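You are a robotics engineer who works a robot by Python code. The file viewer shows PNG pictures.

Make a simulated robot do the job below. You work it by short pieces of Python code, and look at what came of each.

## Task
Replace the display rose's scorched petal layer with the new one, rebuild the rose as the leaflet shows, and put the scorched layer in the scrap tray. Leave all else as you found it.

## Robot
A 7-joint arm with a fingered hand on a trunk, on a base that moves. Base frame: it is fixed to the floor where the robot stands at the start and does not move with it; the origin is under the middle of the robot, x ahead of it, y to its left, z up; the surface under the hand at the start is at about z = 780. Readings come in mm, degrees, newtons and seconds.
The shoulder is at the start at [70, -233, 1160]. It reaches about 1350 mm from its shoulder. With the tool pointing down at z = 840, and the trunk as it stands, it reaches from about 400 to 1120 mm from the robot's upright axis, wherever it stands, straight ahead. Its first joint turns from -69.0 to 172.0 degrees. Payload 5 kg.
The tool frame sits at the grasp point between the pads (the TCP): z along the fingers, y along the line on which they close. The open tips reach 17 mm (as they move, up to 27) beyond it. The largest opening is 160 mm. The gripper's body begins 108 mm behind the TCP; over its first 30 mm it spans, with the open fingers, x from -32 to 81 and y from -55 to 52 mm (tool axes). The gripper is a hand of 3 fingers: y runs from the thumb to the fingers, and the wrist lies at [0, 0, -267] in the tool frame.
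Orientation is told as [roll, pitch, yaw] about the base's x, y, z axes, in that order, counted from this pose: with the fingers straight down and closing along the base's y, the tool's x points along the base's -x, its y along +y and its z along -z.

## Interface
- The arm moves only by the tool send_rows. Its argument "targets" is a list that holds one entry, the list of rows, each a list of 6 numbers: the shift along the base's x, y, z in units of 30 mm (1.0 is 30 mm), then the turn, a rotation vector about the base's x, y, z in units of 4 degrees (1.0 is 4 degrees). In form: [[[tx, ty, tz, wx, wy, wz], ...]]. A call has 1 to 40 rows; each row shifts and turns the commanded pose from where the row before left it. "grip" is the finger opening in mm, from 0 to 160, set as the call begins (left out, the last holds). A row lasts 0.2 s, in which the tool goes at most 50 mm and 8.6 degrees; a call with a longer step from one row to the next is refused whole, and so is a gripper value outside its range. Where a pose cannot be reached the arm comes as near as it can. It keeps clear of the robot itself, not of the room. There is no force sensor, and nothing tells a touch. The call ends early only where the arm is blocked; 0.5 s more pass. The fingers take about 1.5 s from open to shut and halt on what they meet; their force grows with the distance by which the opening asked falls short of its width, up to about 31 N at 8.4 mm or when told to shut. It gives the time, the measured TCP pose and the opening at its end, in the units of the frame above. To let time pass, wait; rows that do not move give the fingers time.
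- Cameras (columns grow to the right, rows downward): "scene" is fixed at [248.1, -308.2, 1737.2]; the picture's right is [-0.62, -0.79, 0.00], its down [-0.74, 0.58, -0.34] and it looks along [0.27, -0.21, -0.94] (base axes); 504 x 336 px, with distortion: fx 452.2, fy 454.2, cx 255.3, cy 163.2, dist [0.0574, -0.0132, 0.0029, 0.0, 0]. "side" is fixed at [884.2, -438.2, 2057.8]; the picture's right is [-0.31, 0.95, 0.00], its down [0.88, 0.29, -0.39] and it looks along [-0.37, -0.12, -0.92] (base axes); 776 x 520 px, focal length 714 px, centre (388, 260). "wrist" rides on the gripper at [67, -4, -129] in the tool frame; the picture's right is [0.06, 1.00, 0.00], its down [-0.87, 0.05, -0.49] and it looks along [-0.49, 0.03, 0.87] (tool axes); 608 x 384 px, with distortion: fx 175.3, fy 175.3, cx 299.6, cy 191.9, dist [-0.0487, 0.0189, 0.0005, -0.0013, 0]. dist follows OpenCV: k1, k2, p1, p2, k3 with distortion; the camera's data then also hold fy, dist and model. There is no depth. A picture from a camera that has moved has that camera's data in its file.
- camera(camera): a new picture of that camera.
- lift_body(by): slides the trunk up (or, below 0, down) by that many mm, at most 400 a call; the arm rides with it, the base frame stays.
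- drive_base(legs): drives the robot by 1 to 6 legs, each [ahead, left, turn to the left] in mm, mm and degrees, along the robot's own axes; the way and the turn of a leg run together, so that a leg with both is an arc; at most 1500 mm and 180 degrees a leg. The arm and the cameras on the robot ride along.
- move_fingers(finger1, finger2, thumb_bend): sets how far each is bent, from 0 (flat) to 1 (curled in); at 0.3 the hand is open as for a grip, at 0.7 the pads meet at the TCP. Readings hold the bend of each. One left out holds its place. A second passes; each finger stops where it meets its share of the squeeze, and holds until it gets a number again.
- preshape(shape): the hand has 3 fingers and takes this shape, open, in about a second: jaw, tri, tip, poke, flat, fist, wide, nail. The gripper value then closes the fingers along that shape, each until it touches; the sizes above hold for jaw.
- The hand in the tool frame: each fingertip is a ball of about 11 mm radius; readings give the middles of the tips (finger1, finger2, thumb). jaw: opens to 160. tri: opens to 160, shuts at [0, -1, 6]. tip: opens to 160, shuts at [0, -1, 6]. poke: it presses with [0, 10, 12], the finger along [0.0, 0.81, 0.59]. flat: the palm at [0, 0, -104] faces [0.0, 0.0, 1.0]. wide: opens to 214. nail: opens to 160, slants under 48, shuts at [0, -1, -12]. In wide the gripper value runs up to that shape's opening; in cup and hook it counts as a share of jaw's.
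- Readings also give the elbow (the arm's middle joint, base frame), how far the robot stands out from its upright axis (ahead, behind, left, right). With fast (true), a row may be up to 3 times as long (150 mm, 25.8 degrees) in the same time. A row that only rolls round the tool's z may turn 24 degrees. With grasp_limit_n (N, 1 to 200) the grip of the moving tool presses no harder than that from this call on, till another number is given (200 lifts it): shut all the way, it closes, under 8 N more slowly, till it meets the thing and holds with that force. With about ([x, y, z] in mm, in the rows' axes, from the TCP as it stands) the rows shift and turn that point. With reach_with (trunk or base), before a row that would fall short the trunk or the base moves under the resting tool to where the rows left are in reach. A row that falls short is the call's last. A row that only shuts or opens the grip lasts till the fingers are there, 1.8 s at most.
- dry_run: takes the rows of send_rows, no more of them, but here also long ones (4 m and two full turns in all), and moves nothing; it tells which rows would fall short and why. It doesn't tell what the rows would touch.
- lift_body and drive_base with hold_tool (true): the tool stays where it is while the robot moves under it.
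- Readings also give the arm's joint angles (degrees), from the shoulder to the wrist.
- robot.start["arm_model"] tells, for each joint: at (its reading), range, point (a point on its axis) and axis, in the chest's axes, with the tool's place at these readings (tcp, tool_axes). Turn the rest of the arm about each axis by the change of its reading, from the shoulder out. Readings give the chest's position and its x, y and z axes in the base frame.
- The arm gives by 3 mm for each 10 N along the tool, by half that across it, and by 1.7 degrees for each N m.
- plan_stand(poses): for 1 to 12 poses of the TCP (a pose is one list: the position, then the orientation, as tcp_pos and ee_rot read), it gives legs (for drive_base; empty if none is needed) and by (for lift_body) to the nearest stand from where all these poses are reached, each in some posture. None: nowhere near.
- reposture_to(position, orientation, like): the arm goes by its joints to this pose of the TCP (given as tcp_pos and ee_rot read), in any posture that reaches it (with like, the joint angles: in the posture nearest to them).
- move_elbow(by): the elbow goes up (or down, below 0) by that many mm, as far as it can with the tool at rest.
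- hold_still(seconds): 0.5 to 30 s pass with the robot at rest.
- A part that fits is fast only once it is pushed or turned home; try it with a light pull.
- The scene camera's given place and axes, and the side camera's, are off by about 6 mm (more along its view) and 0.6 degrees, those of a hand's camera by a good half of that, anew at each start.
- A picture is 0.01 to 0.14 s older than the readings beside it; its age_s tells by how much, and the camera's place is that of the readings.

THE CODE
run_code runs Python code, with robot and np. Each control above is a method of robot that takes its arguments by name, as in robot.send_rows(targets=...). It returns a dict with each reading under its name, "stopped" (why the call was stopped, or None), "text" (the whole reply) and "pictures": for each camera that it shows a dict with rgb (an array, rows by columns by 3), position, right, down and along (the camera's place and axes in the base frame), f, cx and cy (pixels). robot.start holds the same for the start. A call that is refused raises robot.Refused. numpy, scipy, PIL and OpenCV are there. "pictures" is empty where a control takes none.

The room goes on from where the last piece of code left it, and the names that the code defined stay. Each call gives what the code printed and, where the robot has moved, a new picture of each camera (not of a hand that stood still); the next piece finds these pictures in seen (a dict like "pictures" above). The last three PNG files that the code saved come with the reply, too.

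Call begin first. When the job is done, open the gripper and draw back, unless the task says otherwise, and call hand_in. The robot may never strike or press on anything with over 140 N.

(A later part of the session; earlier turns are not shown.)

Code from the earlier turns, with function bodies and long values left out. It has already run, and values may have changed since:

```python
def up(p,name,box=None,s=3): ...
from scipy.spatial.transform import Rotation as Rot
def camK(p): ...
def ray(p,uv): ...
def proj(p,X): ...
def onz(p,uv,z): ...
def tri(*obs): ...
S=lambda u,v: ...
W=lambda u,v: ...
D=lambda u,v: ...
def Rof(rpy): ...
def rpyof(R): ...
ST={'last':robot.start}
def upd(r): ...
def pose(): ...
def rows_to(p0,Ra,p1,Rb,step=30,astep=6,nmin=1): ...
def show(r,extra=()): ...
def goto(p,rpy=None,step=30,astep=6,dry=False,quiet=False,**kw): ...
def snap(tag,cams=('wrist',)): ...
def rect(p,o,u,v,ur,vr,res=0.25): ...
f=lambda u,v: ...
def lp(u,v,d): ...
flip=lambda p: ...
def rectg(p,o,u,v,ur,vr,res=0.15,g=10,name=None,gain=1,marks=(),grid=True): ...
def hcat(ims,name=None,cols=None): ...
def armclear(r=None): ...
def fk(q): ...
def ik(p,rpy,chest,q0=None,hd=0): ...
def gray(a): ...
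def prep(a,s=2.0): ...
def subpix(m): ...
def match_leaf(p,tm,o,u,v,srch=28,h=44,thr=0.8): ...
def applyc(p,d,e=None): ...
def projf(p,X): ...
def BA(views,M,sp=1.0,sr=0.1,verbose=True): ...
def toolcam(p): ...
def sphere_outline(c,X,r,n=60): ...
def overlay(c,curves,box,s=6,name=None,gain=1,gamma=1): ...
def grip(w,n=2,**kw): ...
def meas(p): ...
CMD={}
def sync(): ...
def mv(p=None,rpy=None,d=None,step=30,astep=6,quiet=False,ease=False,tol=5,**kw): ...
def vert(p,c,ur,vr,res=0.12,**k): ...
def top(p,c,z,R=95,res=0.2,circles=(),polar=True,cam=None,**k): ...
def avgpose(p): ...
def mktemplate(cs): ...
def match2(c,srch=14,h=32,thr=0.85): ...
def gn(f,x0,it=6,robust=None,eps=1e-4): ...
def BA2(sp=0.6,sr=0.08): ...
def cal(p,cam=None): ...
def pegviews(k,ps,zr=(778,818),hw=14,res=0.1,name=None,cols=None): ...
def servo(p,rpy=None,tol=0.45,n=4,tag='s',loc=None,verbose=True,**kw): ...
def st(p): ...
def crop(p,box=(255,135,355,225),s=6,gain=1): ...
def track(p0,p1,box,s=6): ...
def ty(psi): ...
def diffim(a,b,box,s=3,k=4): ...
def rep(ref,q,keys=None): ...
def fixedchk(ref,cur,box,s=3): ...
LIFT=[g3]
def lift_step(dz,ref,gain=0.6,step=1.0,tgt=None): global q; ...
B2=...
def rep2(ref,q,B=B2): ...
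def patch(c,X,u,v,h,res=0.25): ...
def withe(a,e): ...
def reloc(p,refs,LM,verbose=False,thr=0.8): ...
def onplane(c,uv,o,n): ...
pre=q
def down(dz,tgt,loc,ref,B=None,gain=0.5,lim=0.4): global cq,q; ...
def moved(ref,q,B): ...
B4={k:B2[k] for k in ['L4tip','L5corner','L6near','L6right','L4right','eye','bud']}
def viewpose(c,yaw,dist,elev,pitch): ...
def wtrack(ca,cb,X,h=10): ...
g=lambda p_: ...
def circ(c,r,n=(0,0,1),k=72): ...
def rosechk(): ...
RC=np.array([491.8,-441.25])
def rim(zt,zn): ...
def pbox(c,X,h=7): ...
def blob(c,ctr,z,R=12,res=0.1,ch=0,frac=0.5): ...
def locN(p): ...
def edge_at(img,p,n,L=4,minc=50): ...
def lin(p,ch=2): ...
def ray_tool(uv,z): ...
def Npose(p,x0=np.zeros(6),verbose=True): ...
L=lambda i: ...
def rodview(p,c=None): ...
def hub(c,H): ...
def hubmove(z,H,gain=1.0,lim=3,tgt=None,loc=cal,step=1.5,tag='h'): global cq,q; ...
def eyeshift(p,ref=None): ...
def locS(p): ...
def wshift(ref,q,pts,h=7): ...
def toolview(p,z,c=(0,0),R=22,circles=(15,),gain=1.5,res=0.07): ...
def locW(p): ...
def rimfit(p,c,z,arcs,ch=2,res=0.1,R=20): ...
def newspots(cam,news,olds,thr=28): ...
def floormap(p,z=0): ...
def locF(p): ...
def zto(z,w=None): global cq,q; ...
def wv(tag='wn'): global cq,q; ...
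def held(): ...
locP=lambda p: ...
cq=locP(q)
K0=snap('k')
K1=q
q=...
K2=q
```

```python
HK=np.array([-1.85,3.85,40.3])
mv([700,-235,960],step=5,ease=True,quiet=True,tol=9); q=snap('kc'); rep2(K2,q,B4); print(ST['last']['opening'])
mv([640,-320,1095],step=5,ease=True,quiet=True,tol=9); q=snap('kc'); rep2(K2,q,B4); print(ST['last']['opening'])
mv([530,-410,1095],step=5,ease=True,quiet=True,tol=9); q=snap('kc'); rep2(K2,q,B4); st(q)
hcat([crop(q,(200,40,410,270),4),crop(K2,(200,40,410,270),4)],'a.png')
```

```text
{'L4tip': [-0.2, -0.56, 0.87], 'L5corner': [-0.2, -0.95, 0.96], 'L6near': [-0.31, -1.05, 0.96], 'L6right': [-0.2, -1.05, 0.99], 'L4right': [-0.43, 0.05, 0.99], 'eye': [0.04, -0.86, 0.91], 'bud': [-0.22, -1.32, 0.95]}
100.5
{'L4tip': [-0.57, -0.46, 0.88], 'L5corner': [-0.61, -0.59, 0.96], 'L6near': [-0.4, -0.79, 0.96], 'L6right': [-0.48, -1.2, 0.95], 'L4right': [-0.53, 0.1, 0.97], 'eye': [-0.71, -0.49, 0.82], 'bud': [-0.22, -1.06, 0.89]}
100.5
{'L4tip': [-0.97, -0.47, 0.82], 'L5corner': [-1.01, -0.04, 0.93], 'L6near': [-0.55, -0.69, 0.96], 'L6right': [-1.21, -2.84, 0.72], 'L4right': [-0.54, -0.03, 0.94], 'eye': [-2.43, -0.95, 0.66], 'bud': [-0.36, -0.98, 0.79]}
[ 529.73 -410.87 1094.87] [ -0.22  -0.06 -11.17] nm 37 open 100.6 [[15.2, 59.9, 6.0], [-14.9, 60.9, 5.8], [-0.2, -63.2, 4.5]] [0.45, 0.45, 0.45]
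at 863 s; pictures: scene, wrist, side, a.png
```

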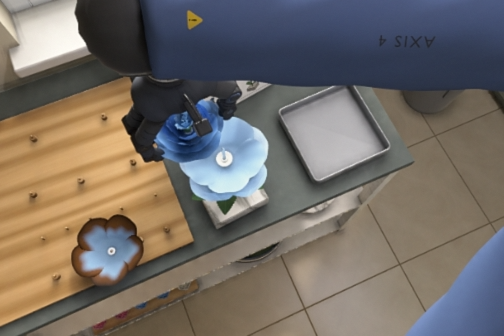

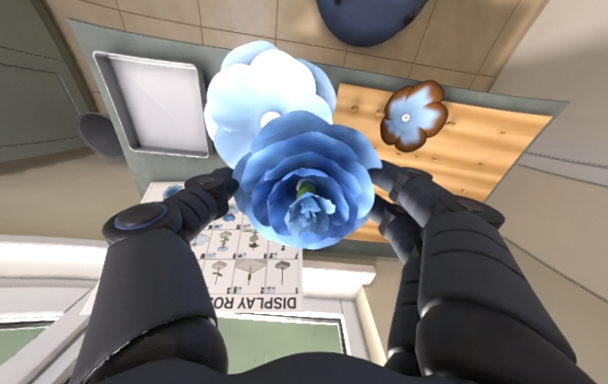

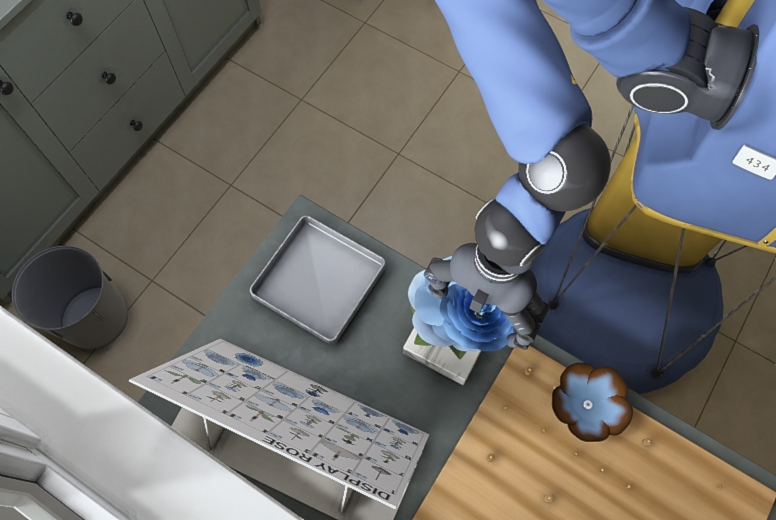

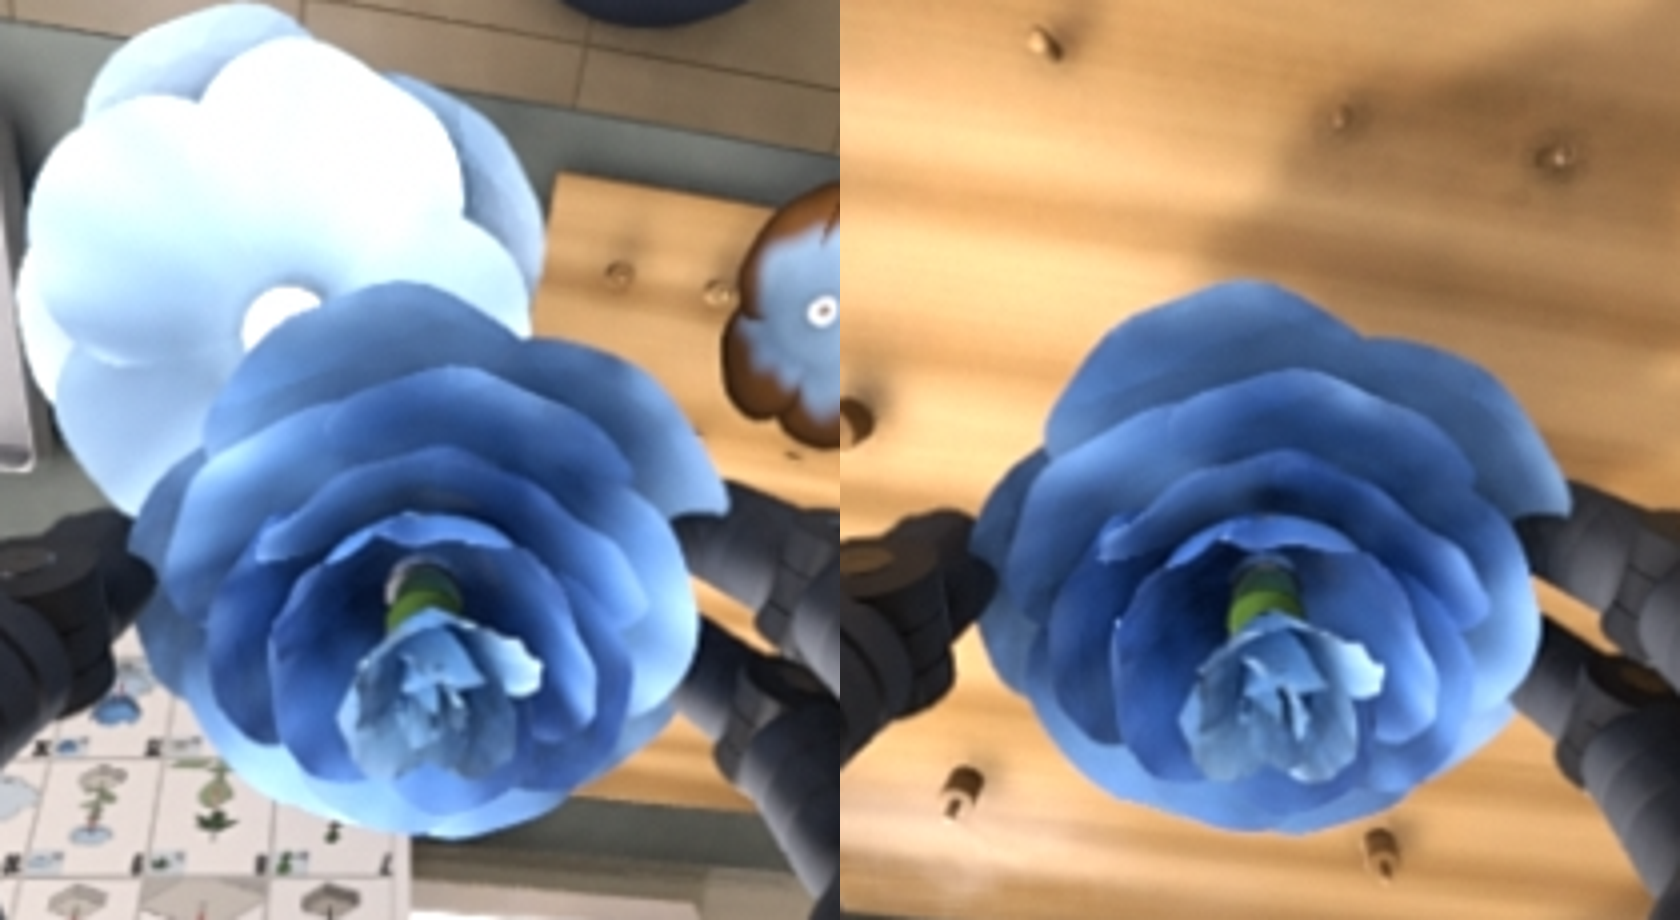

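```python
HK=np.array([-1.45,3.55,40.5]); RT=RC+np.array([0.1,-0.2])
cq=cal(q); Rn=Rot.from_rotvec(np.radians([0,0,-0.9])).as_matrix()
h=cq['T']+Rn@cq['Rt']@HK
mv(d=[RT[0]-h[0],RT[1]-h[1],1046-h[2]],rpy=Rn@CMD['R'],step=3,ease=True,quiet=True,tol=9); q=snap('h'); cq=cal(q); st(q)
hubmove(1039,HK,0.8,2,tgt=RT,step=1.0)
K3=q
for i in (8,9): print(i,cal(LIFT[i])['T']); rep2(LIFT[i],q,B2)
hcat([crop(q,(200,60,410,270),4),crop(LIFT[9],(200,60,410,270),4)],'a.png')
```

```text
[ 489.36 -443.56 1087.32] [ -0.06   0.14 -12.13] nm 57 open 100.5 [[15.2, 59.9, 6.0], [-14.9, 60.9, 5.8], [-0.2, -63.2, 4.5]] [0.45, 0.45, 0.45]
hub err [-0.5   0.58] z 1038.7 rpy [ -0.09   0.15 -12.17] nm 55 cmd-meas [ 1.  -0.4 -0.4] 100.5
8 [ 490.23 -444.39 1067.95]
{'L3notch': None, 'L3tip': None, 'L4tip': [-0.84, 1.03, 0.97], 'L5tip': [-1.81, 0.55, 0.95], 'L5corner': [-1.12, 0.42, 0.96], 'L6near': [-1.05, 1.02, 0.97], 'L6left': [-1.06, 0.99, 0.82], 'L6right': [-0.82, 2.0, 0.99], 'L4right': [0.54, 1.35, 0.97], 'L4left': [-1.8, 1.28, 0.95], 'eye': [-0.1, 1.32, 0.96], 'bud': [-1.5, 1.05, 0.91]}
9 [ 490.69 -444.25 1074.63]
{'L3notch': [1.07, 0.68, 0.59], 'L3tip': None, 'L4tip': [-0.77, 1.2, 0.97], 'L5tip': [-1.75, 0.9, 0.96], 'L5corner': [-1.22, 0.72, 0.97], 'L6near': [-1.15, 1.26, 0.96], 'L6left': [-1.08, 1.08, 0.85], 'L6right': [-0.94, 1.98, 0.99], 'L4right': [0.51, 1.32, 0.97], 'L4left': [-1.79, 1.22, 0.95], 'eye': [-0.28, 1.4, 0.97], 'bud': [-1.48, 1.41, 0.91]}
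at 871 s; pictures: scene, wrist, side, a.png
```

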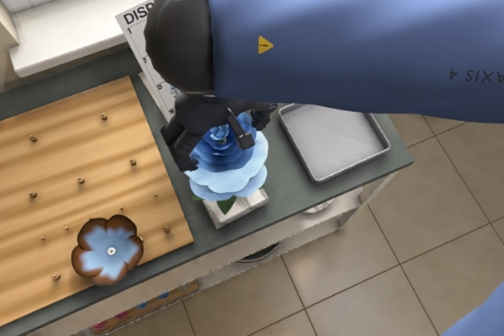

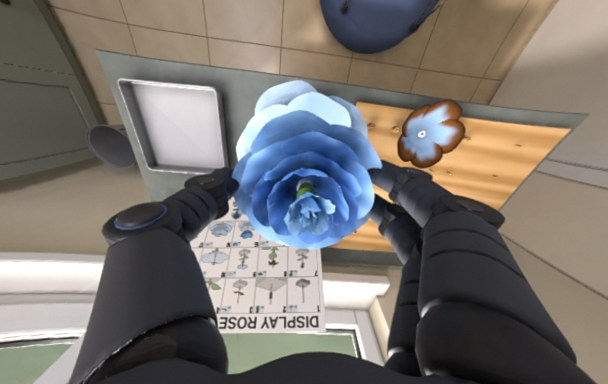

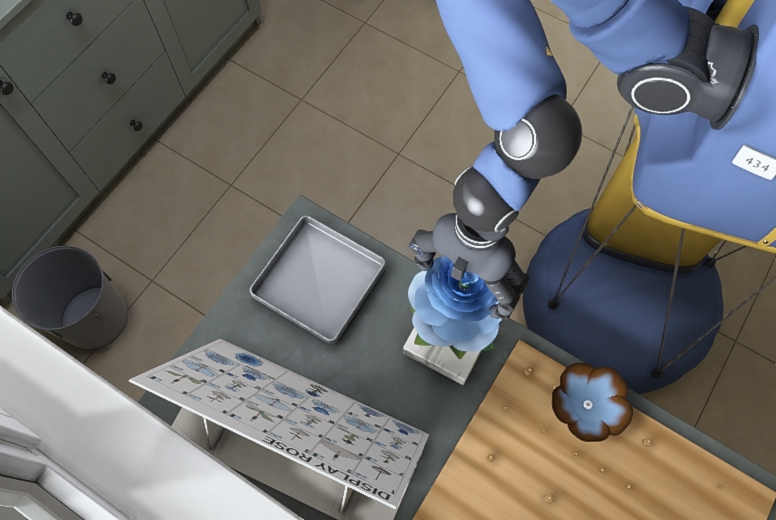

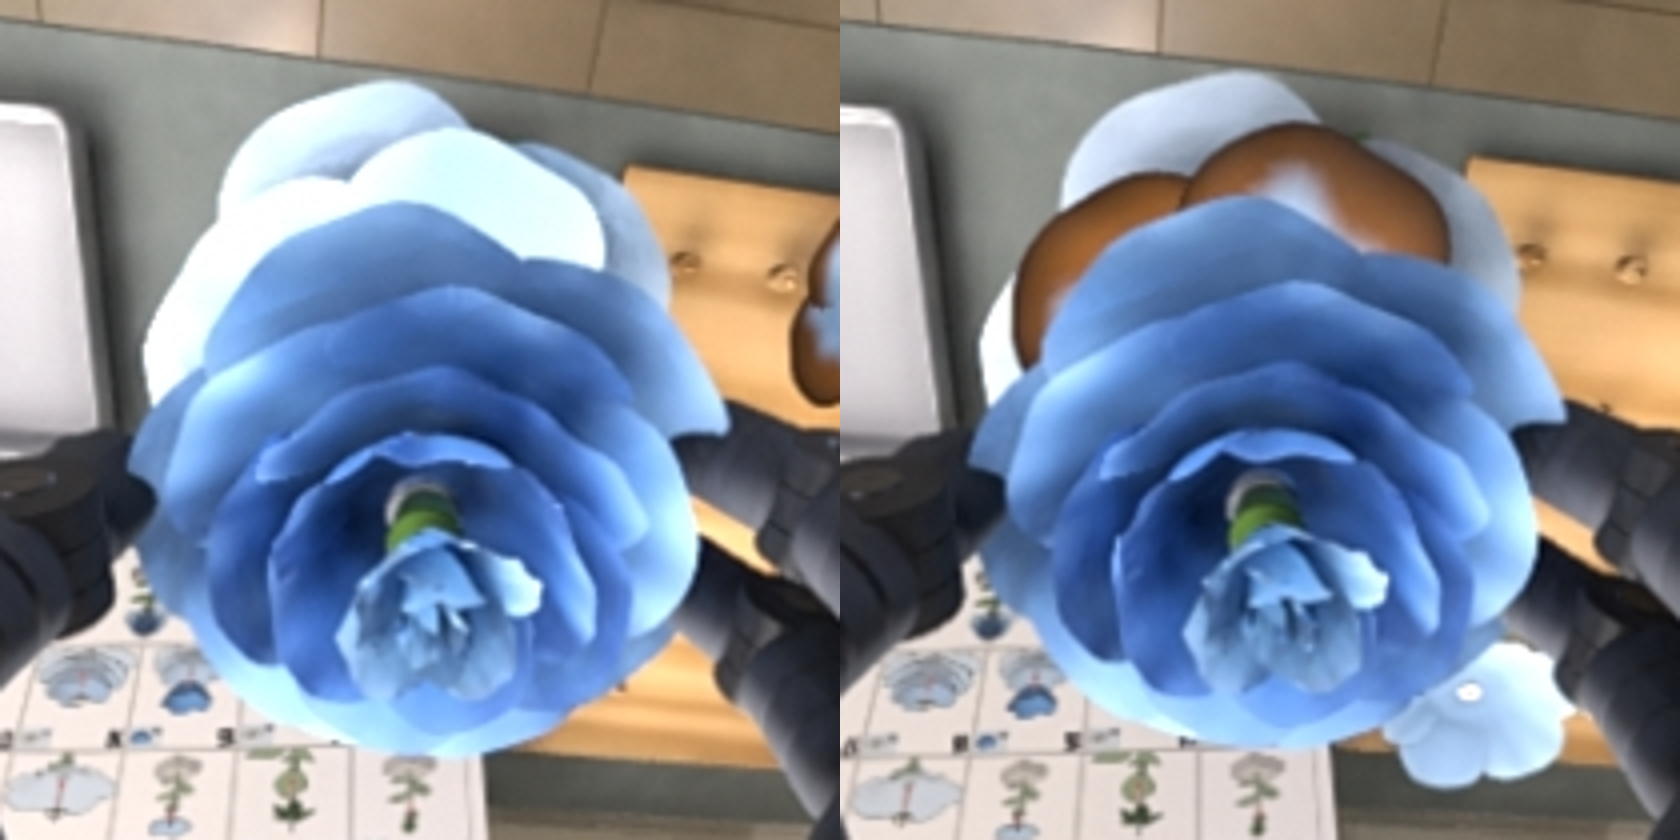

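```python
HK=np.array([-1.4,3.7,39.7])
Rn=Rot.from_rotvec(np.radians([-0.8,-0.05,0])).as_matrix()
h=cq['T']+Rn@cq['Rt']@HK
mv(d=[RT[0]-h[0],RT[1]-h[1],0],rpy=Rn@CMD['R'],step=0.5,astep=0.3,quiet=True,tol=9); q=snap('h'); cq=cal(q); st(q); print(hub(cq,HK))
K3=q
B5={'L3':(322,116,342,130),'L4':(300,125,335,138),'L4r':(362,186,376,216),'L5':(259,169,279,185),'L6':(282,167,327,179),'L6r':(339,192,353,222),'eye':(294,177,314,193),'bud':(291,196,327,229)}
def kstep(z,gain=0.35,lim=0.35,step=0.8,ref=None):
    hubmove(z,HK,gain,lim,tgt=RT,step=step); o={k:track(ref or K3,q,b,5) for k,b in B5.items()}
    print('     ',{k:(None if v is None else v[:2].round(1).tolist()) for k,v in o.items()}); return o
for z in (1037,1035.3,1033.8,1032.3,1030.8):
    o=kstep(z)
    if max(np.linalg.norm(v[:2]) for k,v in o.items() if v is not None and k in ('L4','L5','L6','bud'))>1.2: break
```

```text
[ 489.79 -445.36 1078.14] [ -0.71  -0.06 -12.13] nm 55 open 100.5 [[15.2, 59.9, 6.0], [-14.9, 60.9, 5.8], [-0.2, -63.2, 4.5]] [0.45, 0.45, 0.45]
[ 491.88 -442.53 1038.4 ]
hub err [ 0.04 -1.23] z 1037.39 rpy [ -0.67  -0.07 -12.13] nm 55 cmd-meas [1.  1.3 0.3] 100.5
      {'L3': [-0.0, 0.0], 'L4': [-0.0, 0.0], 'L4r': [0.0, 0.0], 'L5': [0.0, 0.0], 'L6': [0.0, -0.0], 'L6r': [-0.0, 0.0], 'eye': [0.0, 0.0], 'bud': [-0.0, 0.0]}
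hub err [ 0.21 -0.37] z 1035.84 rpy [ -0.68  -0.01 -12.08] nm 56 cmd-meas [ 0.8  0.8 -0.2] 100.5
      {'L3': [0.0, -0.0], 'L4': [0.0, 0.0], 'L4r': [0.0, 0.0], 'L5': [0.0, 0.0], 'L6': [0.0, 0.0], 'L6r': [-0.0, 0.0], 'eye': [0.0, 0.0], 'bud': [-0.0, 0.0]}
hub err [ 0.38 -0.04] z 1033.04 rpy [ -0.68  -0.1  -12.1 ] nm 55 cmd-meas [0.6 0.6 0.5] 100.5
      {'L3': [0.1, 0.0], 'L4': [0.2, 0.5], 'L4r': [0.0, 0.1], 'L5': [0.1, 0.3], 'L6': [-0.1, 0.4], 'L6r': [-0.0, 0.5], 'eye': [-0.1, 0.1], 'bud': [-0.1, 0.6]}
hub err [ 0.38 -0.32] z 1032.62 rpy [ -0.69  -0.03 -12.15] nm 55 cmd-meas [0.4 0.9 0.2] 100.5
      {'L3': [0.3, 0.0], 'L4': [-0.1, 0.5], 'L4r': [0.0, 0.2], 'L5': [-0.0, 0.4], 'L6': [-0.1, 0.5], 'L6r': [-0.0, 0.7], 'eye': [-0.1, 0.2], 'bud': [-0.1, 0.8]}
hub err [-0.86 -0.44] z 1030.46 rpy [ -0.72  -0.06 -12.09] nm 55 cmd-meas [1.6 1.1 0.5] 100.5
      {'L3': [0.1, 0.0], 'L4': [0.0, 0.4], 'L4r': [-0.0, 0.0], 'L5': [-0.0, 0.2], 'L6': [-0.1, 0.4], 'L6r': [-0.2, 0.2], 'eye': [-0.2, 0.2], 'bud': [-0.2, 0.5]}
at 875 s; pictures: scene, wrist, side
```

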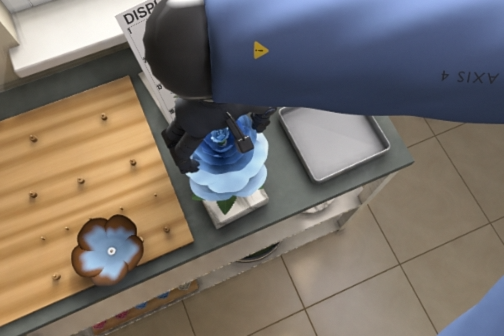

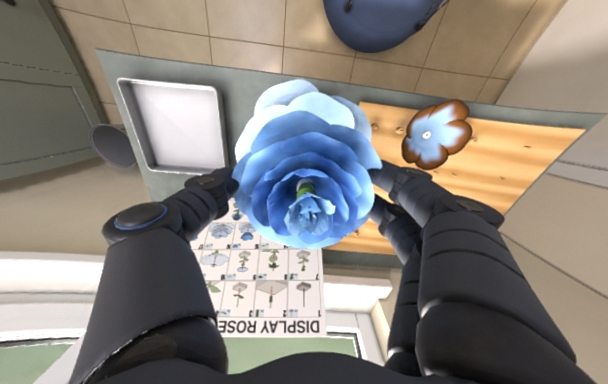

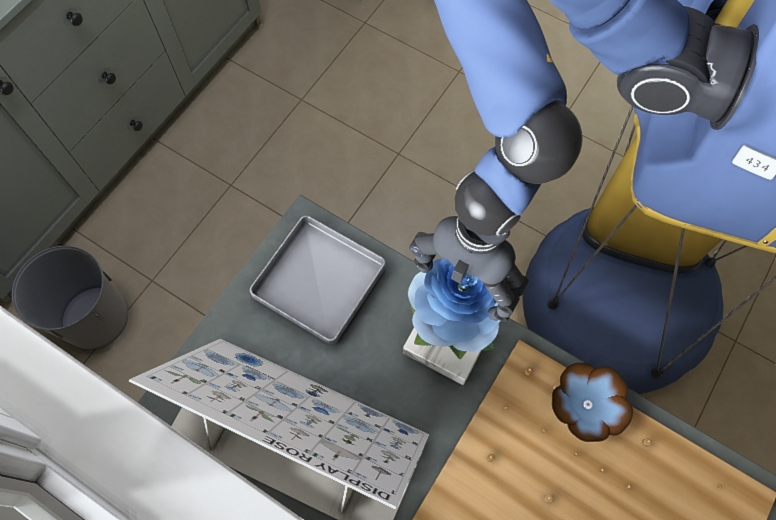

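```python
RT=RT+np.array([-0.5,-0.2])
def kgo(zs,thr=1.4,**k):
    for z in zs:
        o=kstep(z,**k)
        if any(o[n] is None for n in ('L6','bud')) or max(np.linalg.norm(v[:2]) for n,v in o.items() if v is not None and n in ('L4','L5','L6','bud'))>thr: print('STOP'); return False
    return True
kgo(np.arange(1029,1014,-1.6))
hcat([crop(q,(200,60,410,270),4),crop(K3,(200,60,410,270),4)],'a.png')
```

```text
hub err [ 0.33 -0.31] z 1030.25 rpy [ -0.71   0.01 -12.09] nm 54 cmd-meas [ 0.9  1.3 -0.7] 100.5
      {'L3': [0.2, 0.1], 'L4': [0.3, 1.2], 'L4r': [-0.2, 0.2], 'L5': [-0.2, 1.0], 'L6': [-0.4, 1.1], 'L6r': [-0.3, 1.2], 'eye': [-0.4, 0.7], 'bud': [-0.2, 1.5]}
STOP
at 876 s; pictures: scene, wrist, side, a.png
```

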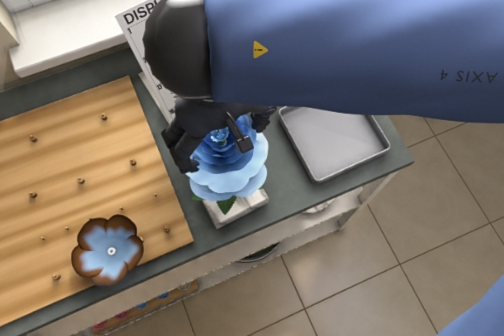

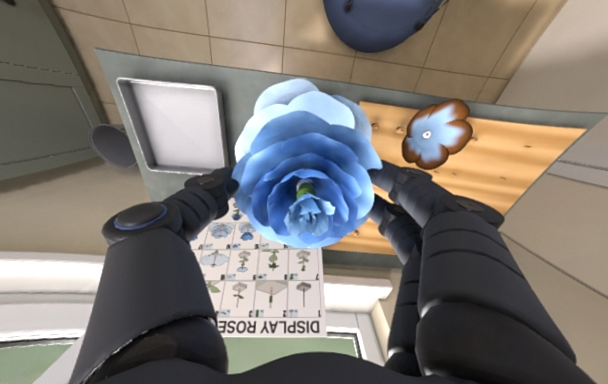

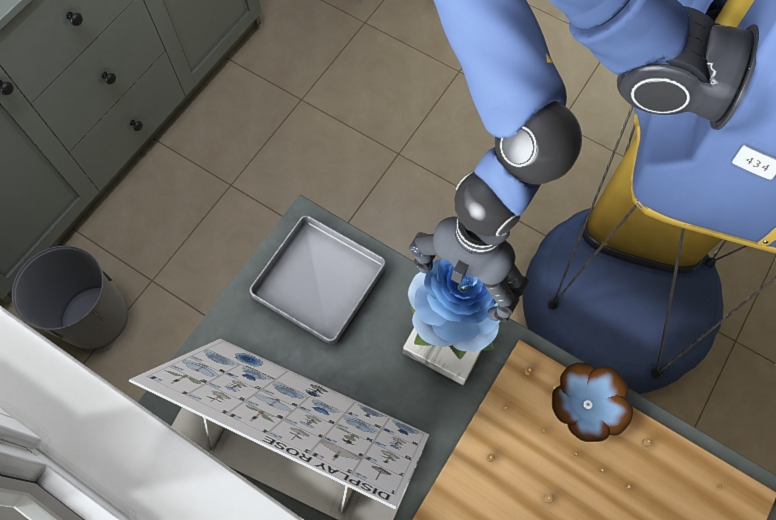

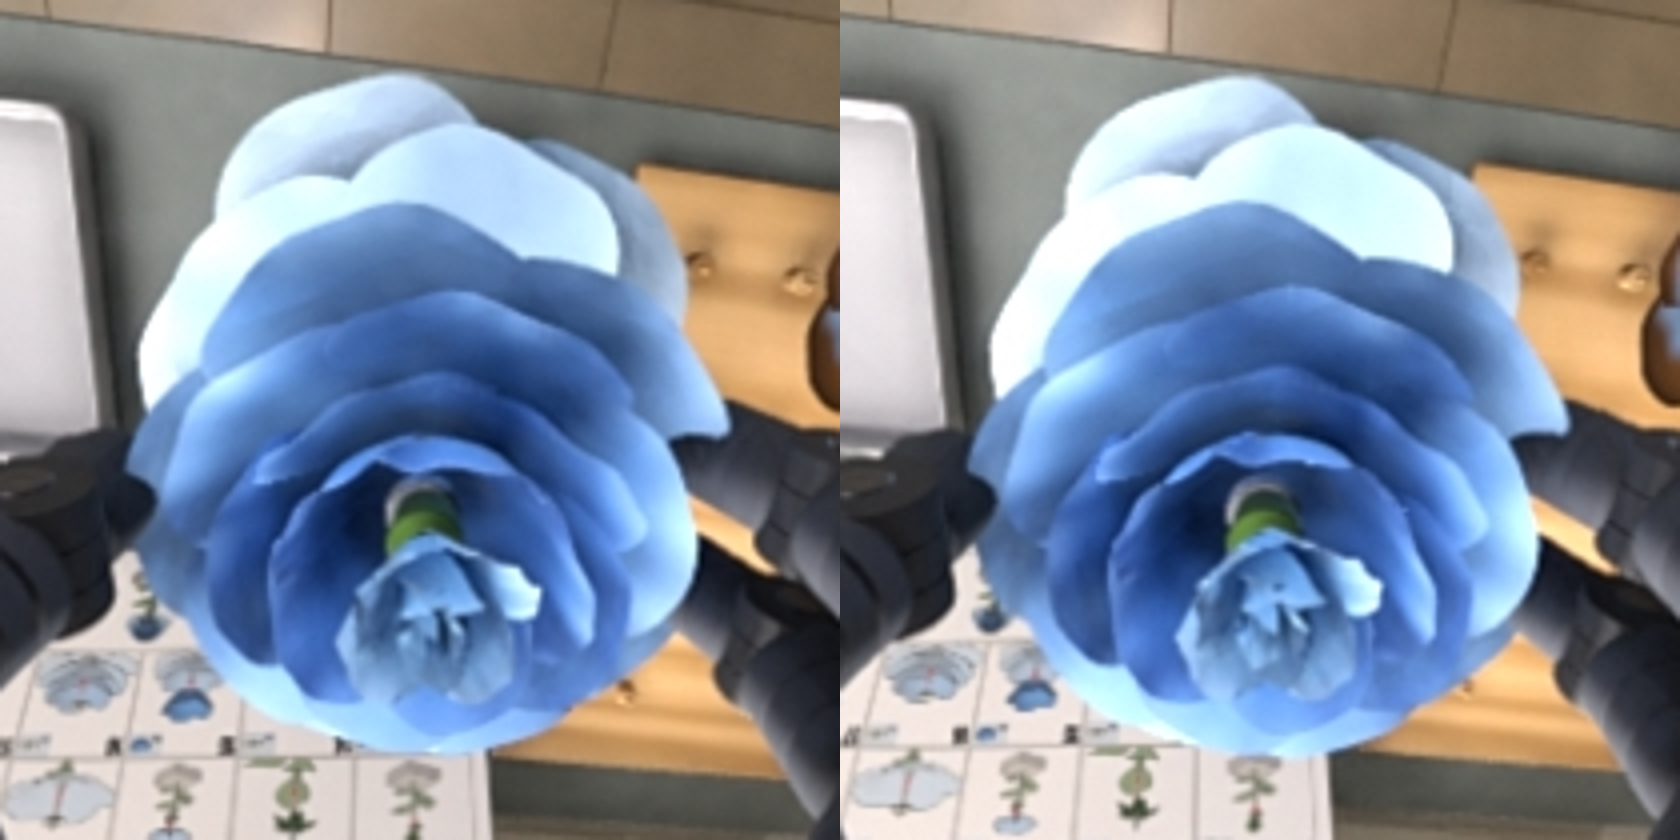

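```python
B6={'L3top':(280,104,322,118),'L3n':(324,119,340,131),'L3l':(244,146,258,160),'L3r':(366,150,384,172),'L4top':(297,126,335,140),'L4n':(276,133,294,146),'L4l':(238,178,256,200),'L4r':(362,186,376,216),'L5top':(296,146,326,158),'L5':(259,169,279,185),'L6':(282,167,327,179),'L6r':(339,192,353,222),'eye':(294,177,314,193),'bud':(291,196,327,229)}
def rep6(ref,q):
    o={k:track(ref,q,b,5) for k,b in B6.items()}; print('     ',{k:(None if v is None else v[:2].round(1).tolist()) for k,v in o.items()}); return o
rep6(K3,q)
mv(d=[-1.0,0.1,0.3],step=0.5,quiet=True,tol=9); q=snap('h'); cq=cal(q); h=hub(cq,HK); print((h[:2]-RT).round(2),h[2].round(2),(CMD['p']-cq['T']).round(1),ST['last']['fingertips']); rep6(K3,q)
q=rosechk(); cq=cal(q)
```

```text
{'L3top': [0.1, 0.3], 'L3n': [0.2, 0.0], 'L3l': [-0.8, 0.7], 'L3r': [0.1, 0.4], 'L4top': [0.2, 1.3], 'L4n': [-0.6, 0.7], 'L4l': [-0.2, 0.3], 'L4r': [-0.2, 0.2], 'L5top': [0.4, 1.4], 'L5': [-0.2, 1.0], 'L6': [-0.4, 1.1], 'L6r': [-0.3, 1.2], 'eye': [-0.4, 0.7], 'bud': [-0.2, 1.5]}
[-0.06 -0.32] 1030.33 [ 0.4  1.4 -0.5] [[15.2, 59.9, 6.0], [-14.9, 60.9, 5.8], [-0.2, -63.2, 4.5]]
      {'L3top': [0.0, 0.4], 'L3n': [0.1, 0.0], 'L3l': [-0.6, 0.4], 'L3r': [0.0, 0.3], 'L4top': [-0.0, 1.0], 'L4n': [-1.0, 0.7], 'L4l': [-0.1, 0.3], 'L4r': [-0.2, 0.2], 'L5top': [0.2, 1.1], 'L5': [-0.2, 0.8], 'L6': [-0.3, 0.8], 'L6r': [-0.3, 1.0], 'eye': [-0.3, 0.4], 'bud': [-0.3, 1.1]}
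   base [0.27, -0.01, 0.99] [0.18, -0.02, 0.99] L1 [1.15, 2.07, 0.6] [0.43, -0.08, 0.79]
at 877 s; pictures: scene, wrist, side
```

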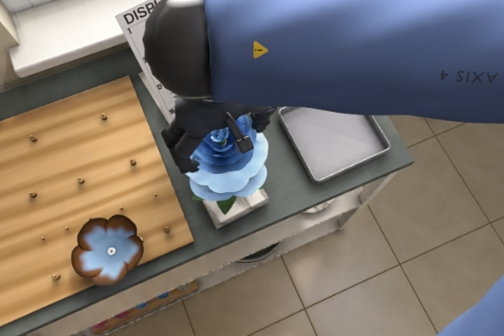

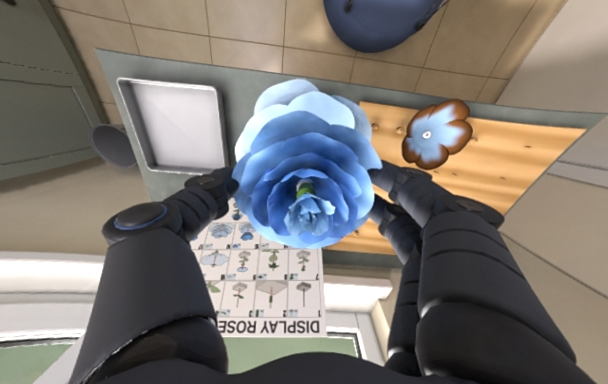

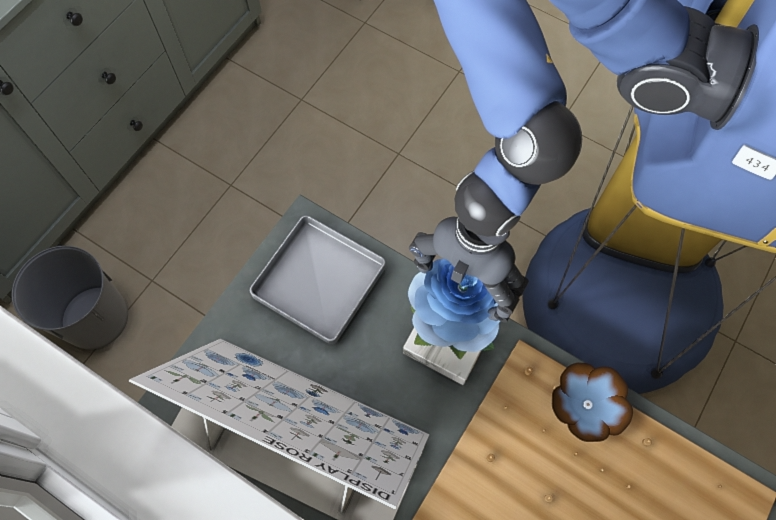

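```python
for d in ([-0.7,0,0],[-0.6,0,0]):
    mv(d=d,step=0.4,quiet=True,tol=9); q=snap('h'); cq=cal(q); h=hub(cq,HK); print((h[:2]-RT).round(2),h[2].round(2),(CMD['p']-cq['T']).round(1)); rep6(K3,q)
```

```text
[-0.45  0.  ] 1029.57 [0.1 1.  0.3]
      {'L3top': [0.0, 0.4], 'L3n': [-0.0, 0.1], 'L3l': [-0.3, 0.2], 'L3r': [-0.0, 0.1], 'L4top': [-0.4, 0.5], 'L4n': [-0.2, 0.3], 'L4l': [-0.1, 0.2], 'L4r': [-0.0, 0.0], 'L5top': [-0.1, 0.6], 'L5': [-0.2, 0.4], 'L6': [-0.2, 0.5], 'L6r': [-0.3, 0.4], 'eye': [-0.2, 0.3], 'bud': [-0.2, 0.7]}
[-0.96  0.06] 1029.11 [-0.   1.   0.7]
      {'L3top': [0.1, 0.4], 'L3n': [0.0, 0.0], 'L3l': [-0.3, 0.2], 'L3r': [-0.1, 0.1], 'L4top': [-0.1, 0.5], 'L4n': [-0.2, 0.3], 'L4l': [-0.1, 0.2], 'L4r': [-0.0, 0.1], 'L5top': [-0.1, 0.5], 'L5': [-0.1, 0.2], 'L6': [-0.2, 0.4], 'L6r': [-0.2, 0.3], 'eye': [-0.2, 0.2], 'bud': [-0.3, 0.5]}
at 878 s; pictures: scene, wrist, side
```

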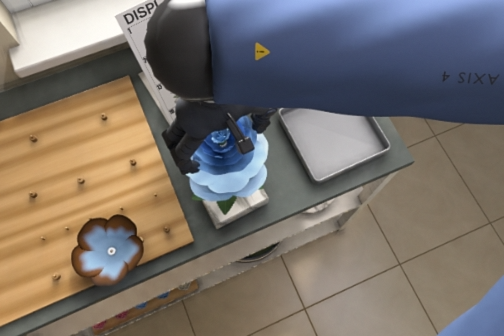

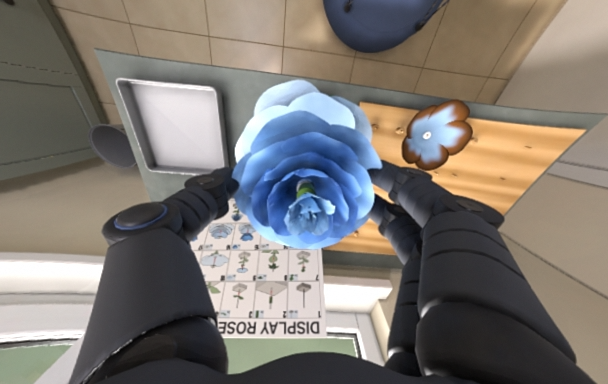

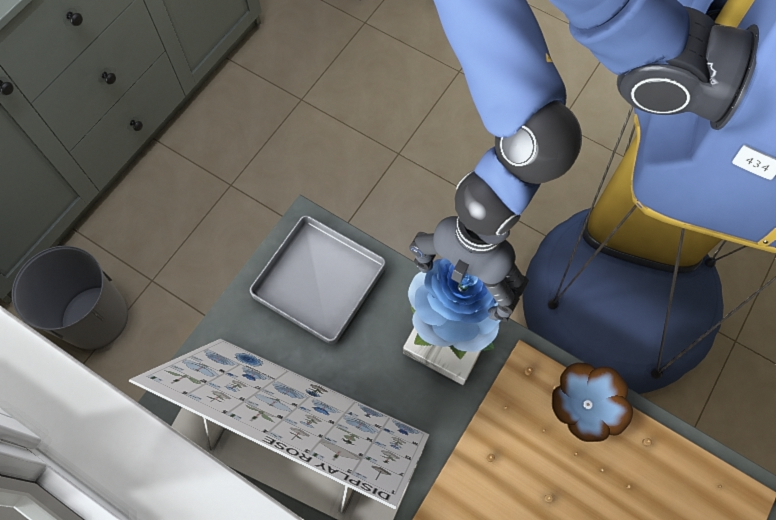

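```python
RT=RT+np.array([-1.0,0.0]); K3=q
kgo(np.arange(1027.5,1012,-1.7),thr=1.5)
hcat([crop(q,(200,60,410,270),4),crop(K3,(200,60,410,270),4)],'a.png')
```

```text
hub err [-0.74  0.15] z 1027.86 rpy [ -0.7   -0.1  -12.15] nm 55 cmd-meas [0.8 0.9 0.4] 100.4
      {'L3': [-0.3, -0.0], 'L4': [-0.1, -0.5], 'L4r': [-0.0, -0.0], 'L5': [-0.1, -0.5], 'L6': [-0.3, -0.6], 'L6r': [0.1, -0.6], 'eye': [0.0, -0.0], 'bud': [-0.1, -0.8]}
hub err [-0.03 -0.36] z 1025.84 rpy [ -0.67  -0.1  -12.08] nm 55 cmd-meas [0.3 1.3 0.3] 100.4
      {'L3': [-0.1, -0.0], 'L4': [-0.2, -0.0], 'L4r': [0.0, 0.0], 'L5': [-0.1, -0.0], 'L6': [-0.1, -0.0], 'L6r': [-0.0, 0.0], 'eye': [-0.1, -0.0], 'bud': [-0.1, -0.0]}
hub err [-0.06 -0.11] z 1024.01 rpy [ -0.69  -0.03 -12.14] nm 56 cmd-meas [0.3 1.2 0.4] 100.4
      {'L3': [-0.2, -0.0], 'L4': [-0.1, 0.0], 'L4r': [-0.0, 0.0], 'L5': [0.0, 0.0], 'L6': [-0.1, 0.1], 'L6r': [0.0, 0.1], 'eye': [-0.0, 0.2], 'bud': [-0.1, 0.1]}
hub err [ 0.37 -0.08] z 1022.76 rpy [ -0.69  -0.04 -12.11] nm 56 cmd-meas [-0.1  1.2  0.1] 100.4
      {'L3': [-0.2, 0.0], 'L4': [-0.3, 0.1], 'L4r': [0.0, 0.1], 'L5': [0.0, 0.1], 'L6': [-0.2, 0.1], 'L6r': [-0.0, 0.2], 'eye': [-0.0, 0.2], 'bud': [-0.1, 0.1]}
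hub err [-0.16 -0.8 ] z 1020.92 rpy [ -0.65  -0.05 -12.11] nm 56 cmd-meas [ 0.3  2.  -0.2] 100.4
      {'L3': [-0.2, 0.0], 'L4': [-0.1, 0.3], 'L4r': [0.2, 0.2], 'L5': [0.2, 0.2], 'L6': [0.0, 0.3], 'L6r': [0.1, 0.2], 'eye': [0.2, 0.4], 'bud': [-0.0, 0.2]}
hub err [ 0.08 -0.53] z 1018.27 rpy [ -0.69  -0.06 -12.13] nm 54 cmd-meas [0.2 2.  0.6] 100.4
      {'L3': [-0.1, 0.0], 'L4': [-0.0, 0.3], 'L4r': [0.2, 0.2], 'L5': [0.3, 0.3], 'L6': [0.0, 0.4], 'L6r': [0.1, 0.2], 'eye': [0.2, 0.3], 'bud': [0.0, 0.3]}
hub err [0.14 0.11] z 1017.81 rpy [ -0.73  -0.07 -12.13] nm 53 cmd-meas [0.1 1.5 0.1] 100.7
      {'L3': [-0.2, 0.0], 'L4': [0.3, 0.4], 'L4r': [0.1, 0.4], 'L5': [0.3, 0.3], 'L6': [-0.1, 0.3], 'L6r': [-0.0, 0.4], 'eye': [0.0, 0.4], 'bud': [-0.1, 0.3]}
hub err [-0.15 -0.18] z 1015.64 rpy [ -0.72  -0.07 -12.15] nm 51 cmd-meas [0.3 1.8 0. ] 100.7
      {'L3': [-0.2, 0.0], 'L4': [0.4, 0.4], 'L4r': [0.2, 0.2], 'L5': [0.2, 0.3], 'L6': [-0.0, 0.4], 'L6r': [0.0, 0.3], 'eye': [0.0, 0.4], 'bud': [-0.1, 0.3]}
hub err [ 0.19 -0.17] z 1013.57 rpy [ -0.73  -0.08 -12.08] nm 53 cmd-meas [0.  1.8 0.3] 101.0
      {'L3': [0.1, 0.2], 'L4': [0.6, 1.2], 'L4r': [0.0, 0.2], 'L5': [0.2, 0.9], 'L6': [-0.2, 1.1], 'L6r': [-0.2, 0.7], 'eye': [-0.2, 0.9], 'bud': [-0.0, 1.2]}
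hub err [-0.23  0.15] z 1012.8 rpy [ -0.74  -0.06 -12.09] nm 53 cmd-meas [ 0.4  1.5 -0.3] 101.0
      {'L3': [-0.1, 0.3], 'L4': [0.5, 0.8], 'L4r': [0.0, 0.1], 'L5': [-0.0, 0.7], 'L6': [-0.1, 0.7], 'L6r': [-0.0, 0.7], 'eye': [-0.1, 0.7], 'bud': [-0.1, 0.7]}
at 886 s; pictures: scene, wrist, side, a.png
```

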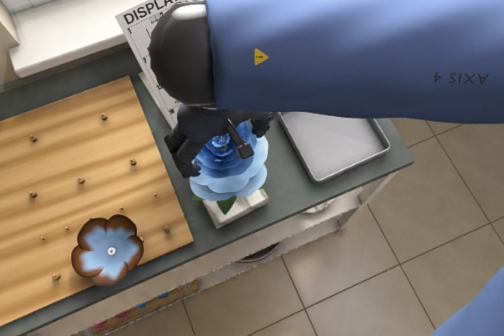

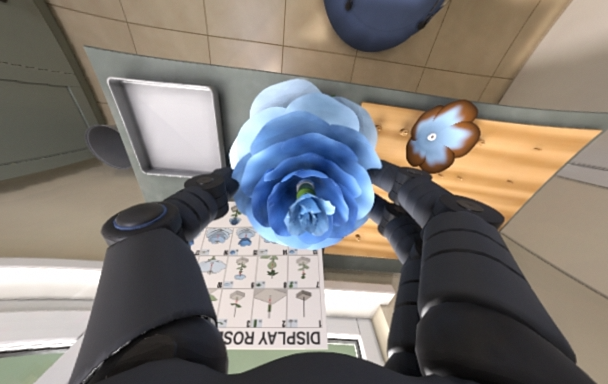

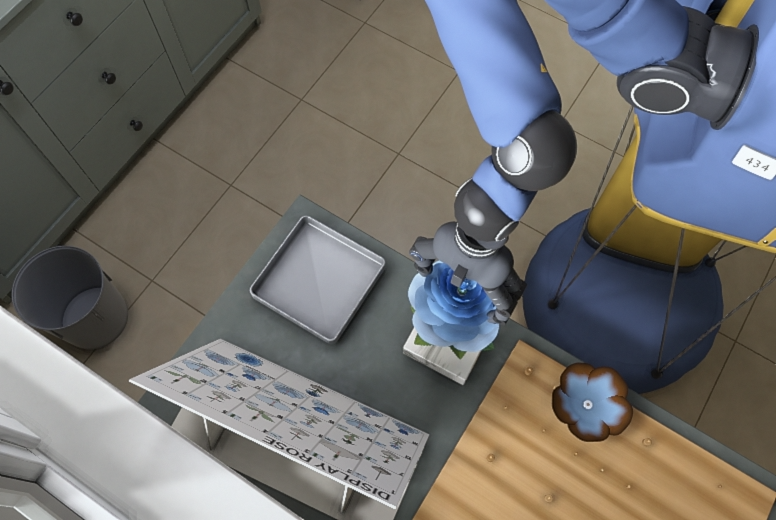

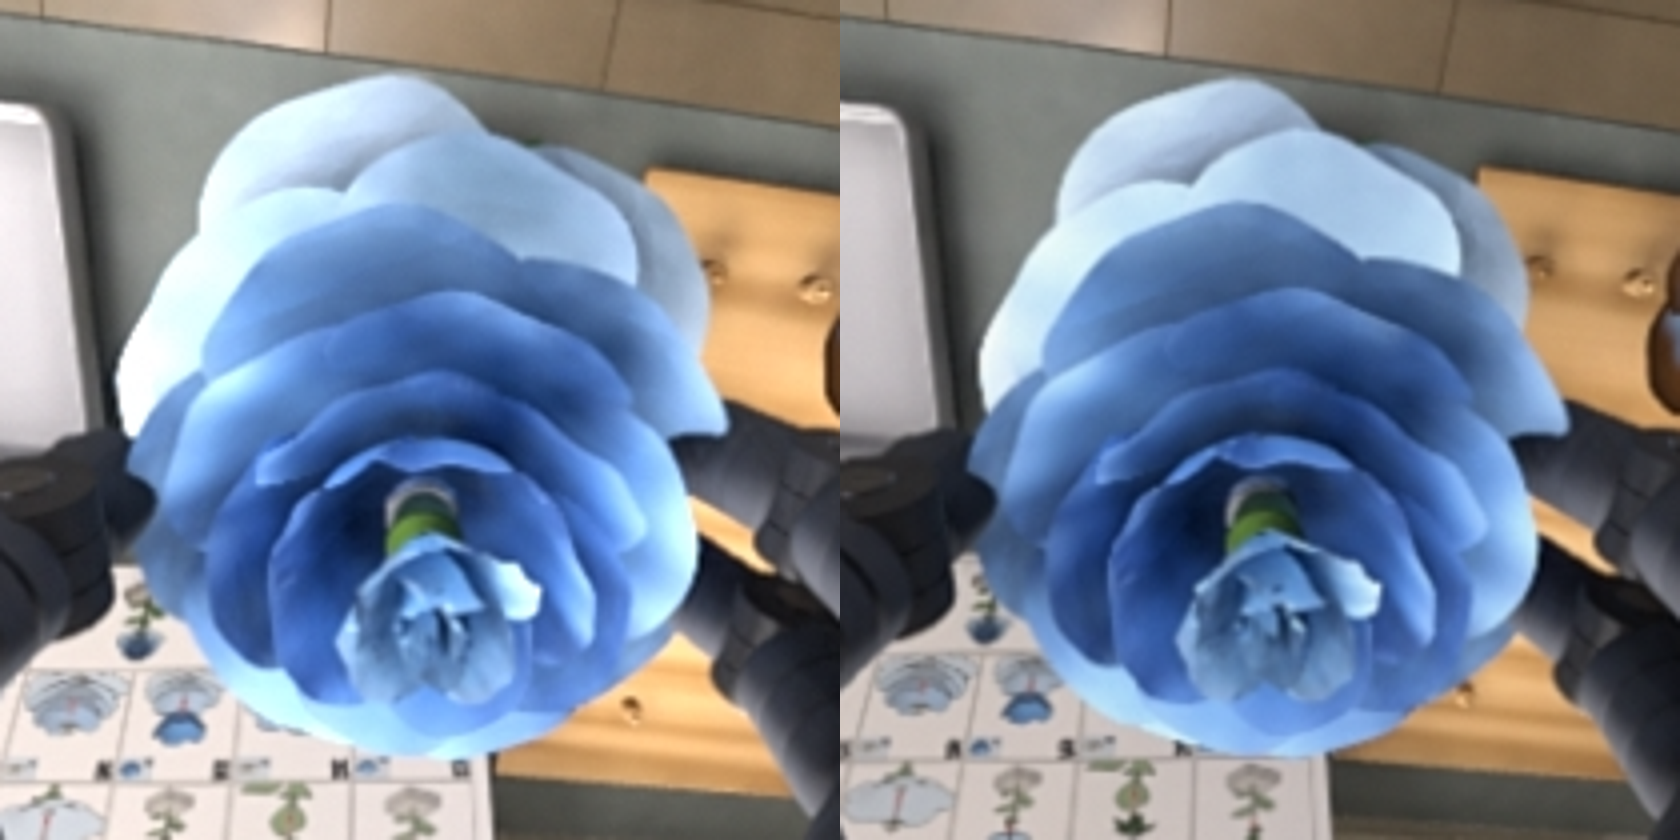

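```python
RT=RT+np.array([-0.2,-0.1]); K3=q
kgo(np.arange(1011,996,-1.7),thr=1.5)
q=rosechk(); cq=cal(q)
hcat([crop(q,(200,60,410,270),4),crop(K3,(200,60,410,270),4)],'a.png')
```

```text
hub err [0.11 0.17] z 1011.25 rpy [ -0.71  -0.1  -12.13] nm 53 cmd-meas [ 0.3  1.5 -0.5] 101.0
      {'L3': [0.2, 0.1], 'L4': [0.1, 0.3], 'L4r': [0.0, 0.1], 'L5': [0.1, 0.2], 'L6': [-0.1, 0.3], 'L6r': [0.0, 0.2], 'eye': [-0.1, 0.2], 'bud': [0.1, 0.4]}
hub err [-0.03  0.3 ] z 1008.64 rpy [ -0.76  -0.1  -12.13] nm 51 cmd-meas [0.4 1.3 0.2] 101.0
      {'L3': [-0.8, 0.1], 'L4': [-0.2, -0.1], 'L4r': [0.0, 0.1], 'L5': [0.1, 0.1], 'L6': [-0.0, 0.1], 'L6r': [-0.0, 0.1], 'eye': [-0.0, 0.2], 'bud': [-0.0, 0.0]}
hub err [-0.21  0.3 ] z 1007.64 rpy [ -0.75  -0.16 -12.11] nm 50 cmd-meas [0.6 1.2 0.1] 101.0
      {'L3': [-0.4, 0.2], 'L4': [-0.6, -0.2], 'L4r': [-0.1, -0.1], 'L5': [-0.1, -0.0], 'L6': [-0.2, 0.1], 'L6r': [-0.1, 0.2], 'eye': [-0.2, 0.3], 'bud': [-0.1, -0.1]}
hub err [0.33 0.37] z 1005.71 rpy [ -0.74  -0.08 -12.13] nm 50 cmd-meas [0.1 1.1 0.3] 101.0
      {'L3': None, 'L4': [-0.1, 0.4], 'L4r': [-0.0, 0.1], 'L5': [0.0, 0.8], 'L6': [-0.2, 0.9], 'L6r': [-0.2, 0.7], 'eye': [-0.2, 0.8], 'bud': [-0.1, 0.9]}
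hub err [ 0.22 -0.25] z 1003.81 rpy [ -0.72  -0.08 -12.11] nm 51 cmd-meas [0.1 1.6 0.7] 101.0
      {'L3': None, 'L4': [0.0, 0.8], 'L4r': [0.1, 0.3], 'L5': [0.1, 0.9], 'L6': [-0.0, 1.1], 'L6r': [-0.0, 1.1], 'eye': [0.0, 1.0], 'bud': [0.1, 1.2]}
hub err [-0.12 -0.05] z 1002.03 rpy [ -0.69  -0.13 -12.15] nm 50 cmd-meas [0.4 1.5 1.2] 101.0
      {'L3': None, 'L4': [0.2, 0.5], 'L4r': [0.1, 0.4], 'L5': [0.2, 0.8], 'L6': [0.2, 0.8], 'L6r': [0.2, 0.8], 'eye': [0.2, 0.8], 'bud': [0.2, 0.8]}
hub err [0.57 0.05] z 1001.52 rpy [ -0.69  -0.1  -12.12] nm 50 cmd-meas [-0.3  1.4  0.5] 101.0
      {'L3': None, 'L4': [0.5, 1.0], 'L4r': [0.1, 0.4], 'L5': [0.1, 1.3], 'L6': [0.1, 1.3], 'L6r': [0.1, 1.0], 'eye': [0.1, 1.1], 'bud': [0.2, 1.4]}
hub err [0.61 0.13] z 998.95 rpy [ -0.68  -0.09 -12.09] nm 50 cmd-meas [-0.5  1.3  0.6] 100.5
      {'L3': None, 'L4': [0.1, 0.8], 'L4r': [0.1, 0.3], 'L5': [0.1, 1.0], 'L6': [0.3, 0.7], 'L6r': [0.3, 0.5], 'eye': [0.2, 0.5], 'bud': [0.4, 0.8]}
hub err [-0.12  0.11] z 997.42 rpy [ -0.67  -0.05 -12.1 ] nm 49 cmd-meas [-0.1  1.3  0.6] 100.5
      {'L3': None, 'L4': [-0.1, 0.3], 'L4r': [0.0, 0.4], 'L5': [0.3, 0.5], 'L6': [0.1, 0.5], 'L6r': [0.3, 0.5], 'eye': [0.2, 0.6], 'bud': [0.2, 0.5]}
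   base [0.28, 0.01, 0.99] [0.19, -0.02, 0.99] L1 [0.36, 0.9, 0.84] [0.54, -0.2, 0.82]
at 893 s; pictures: scene, wrist, side, a.png
```

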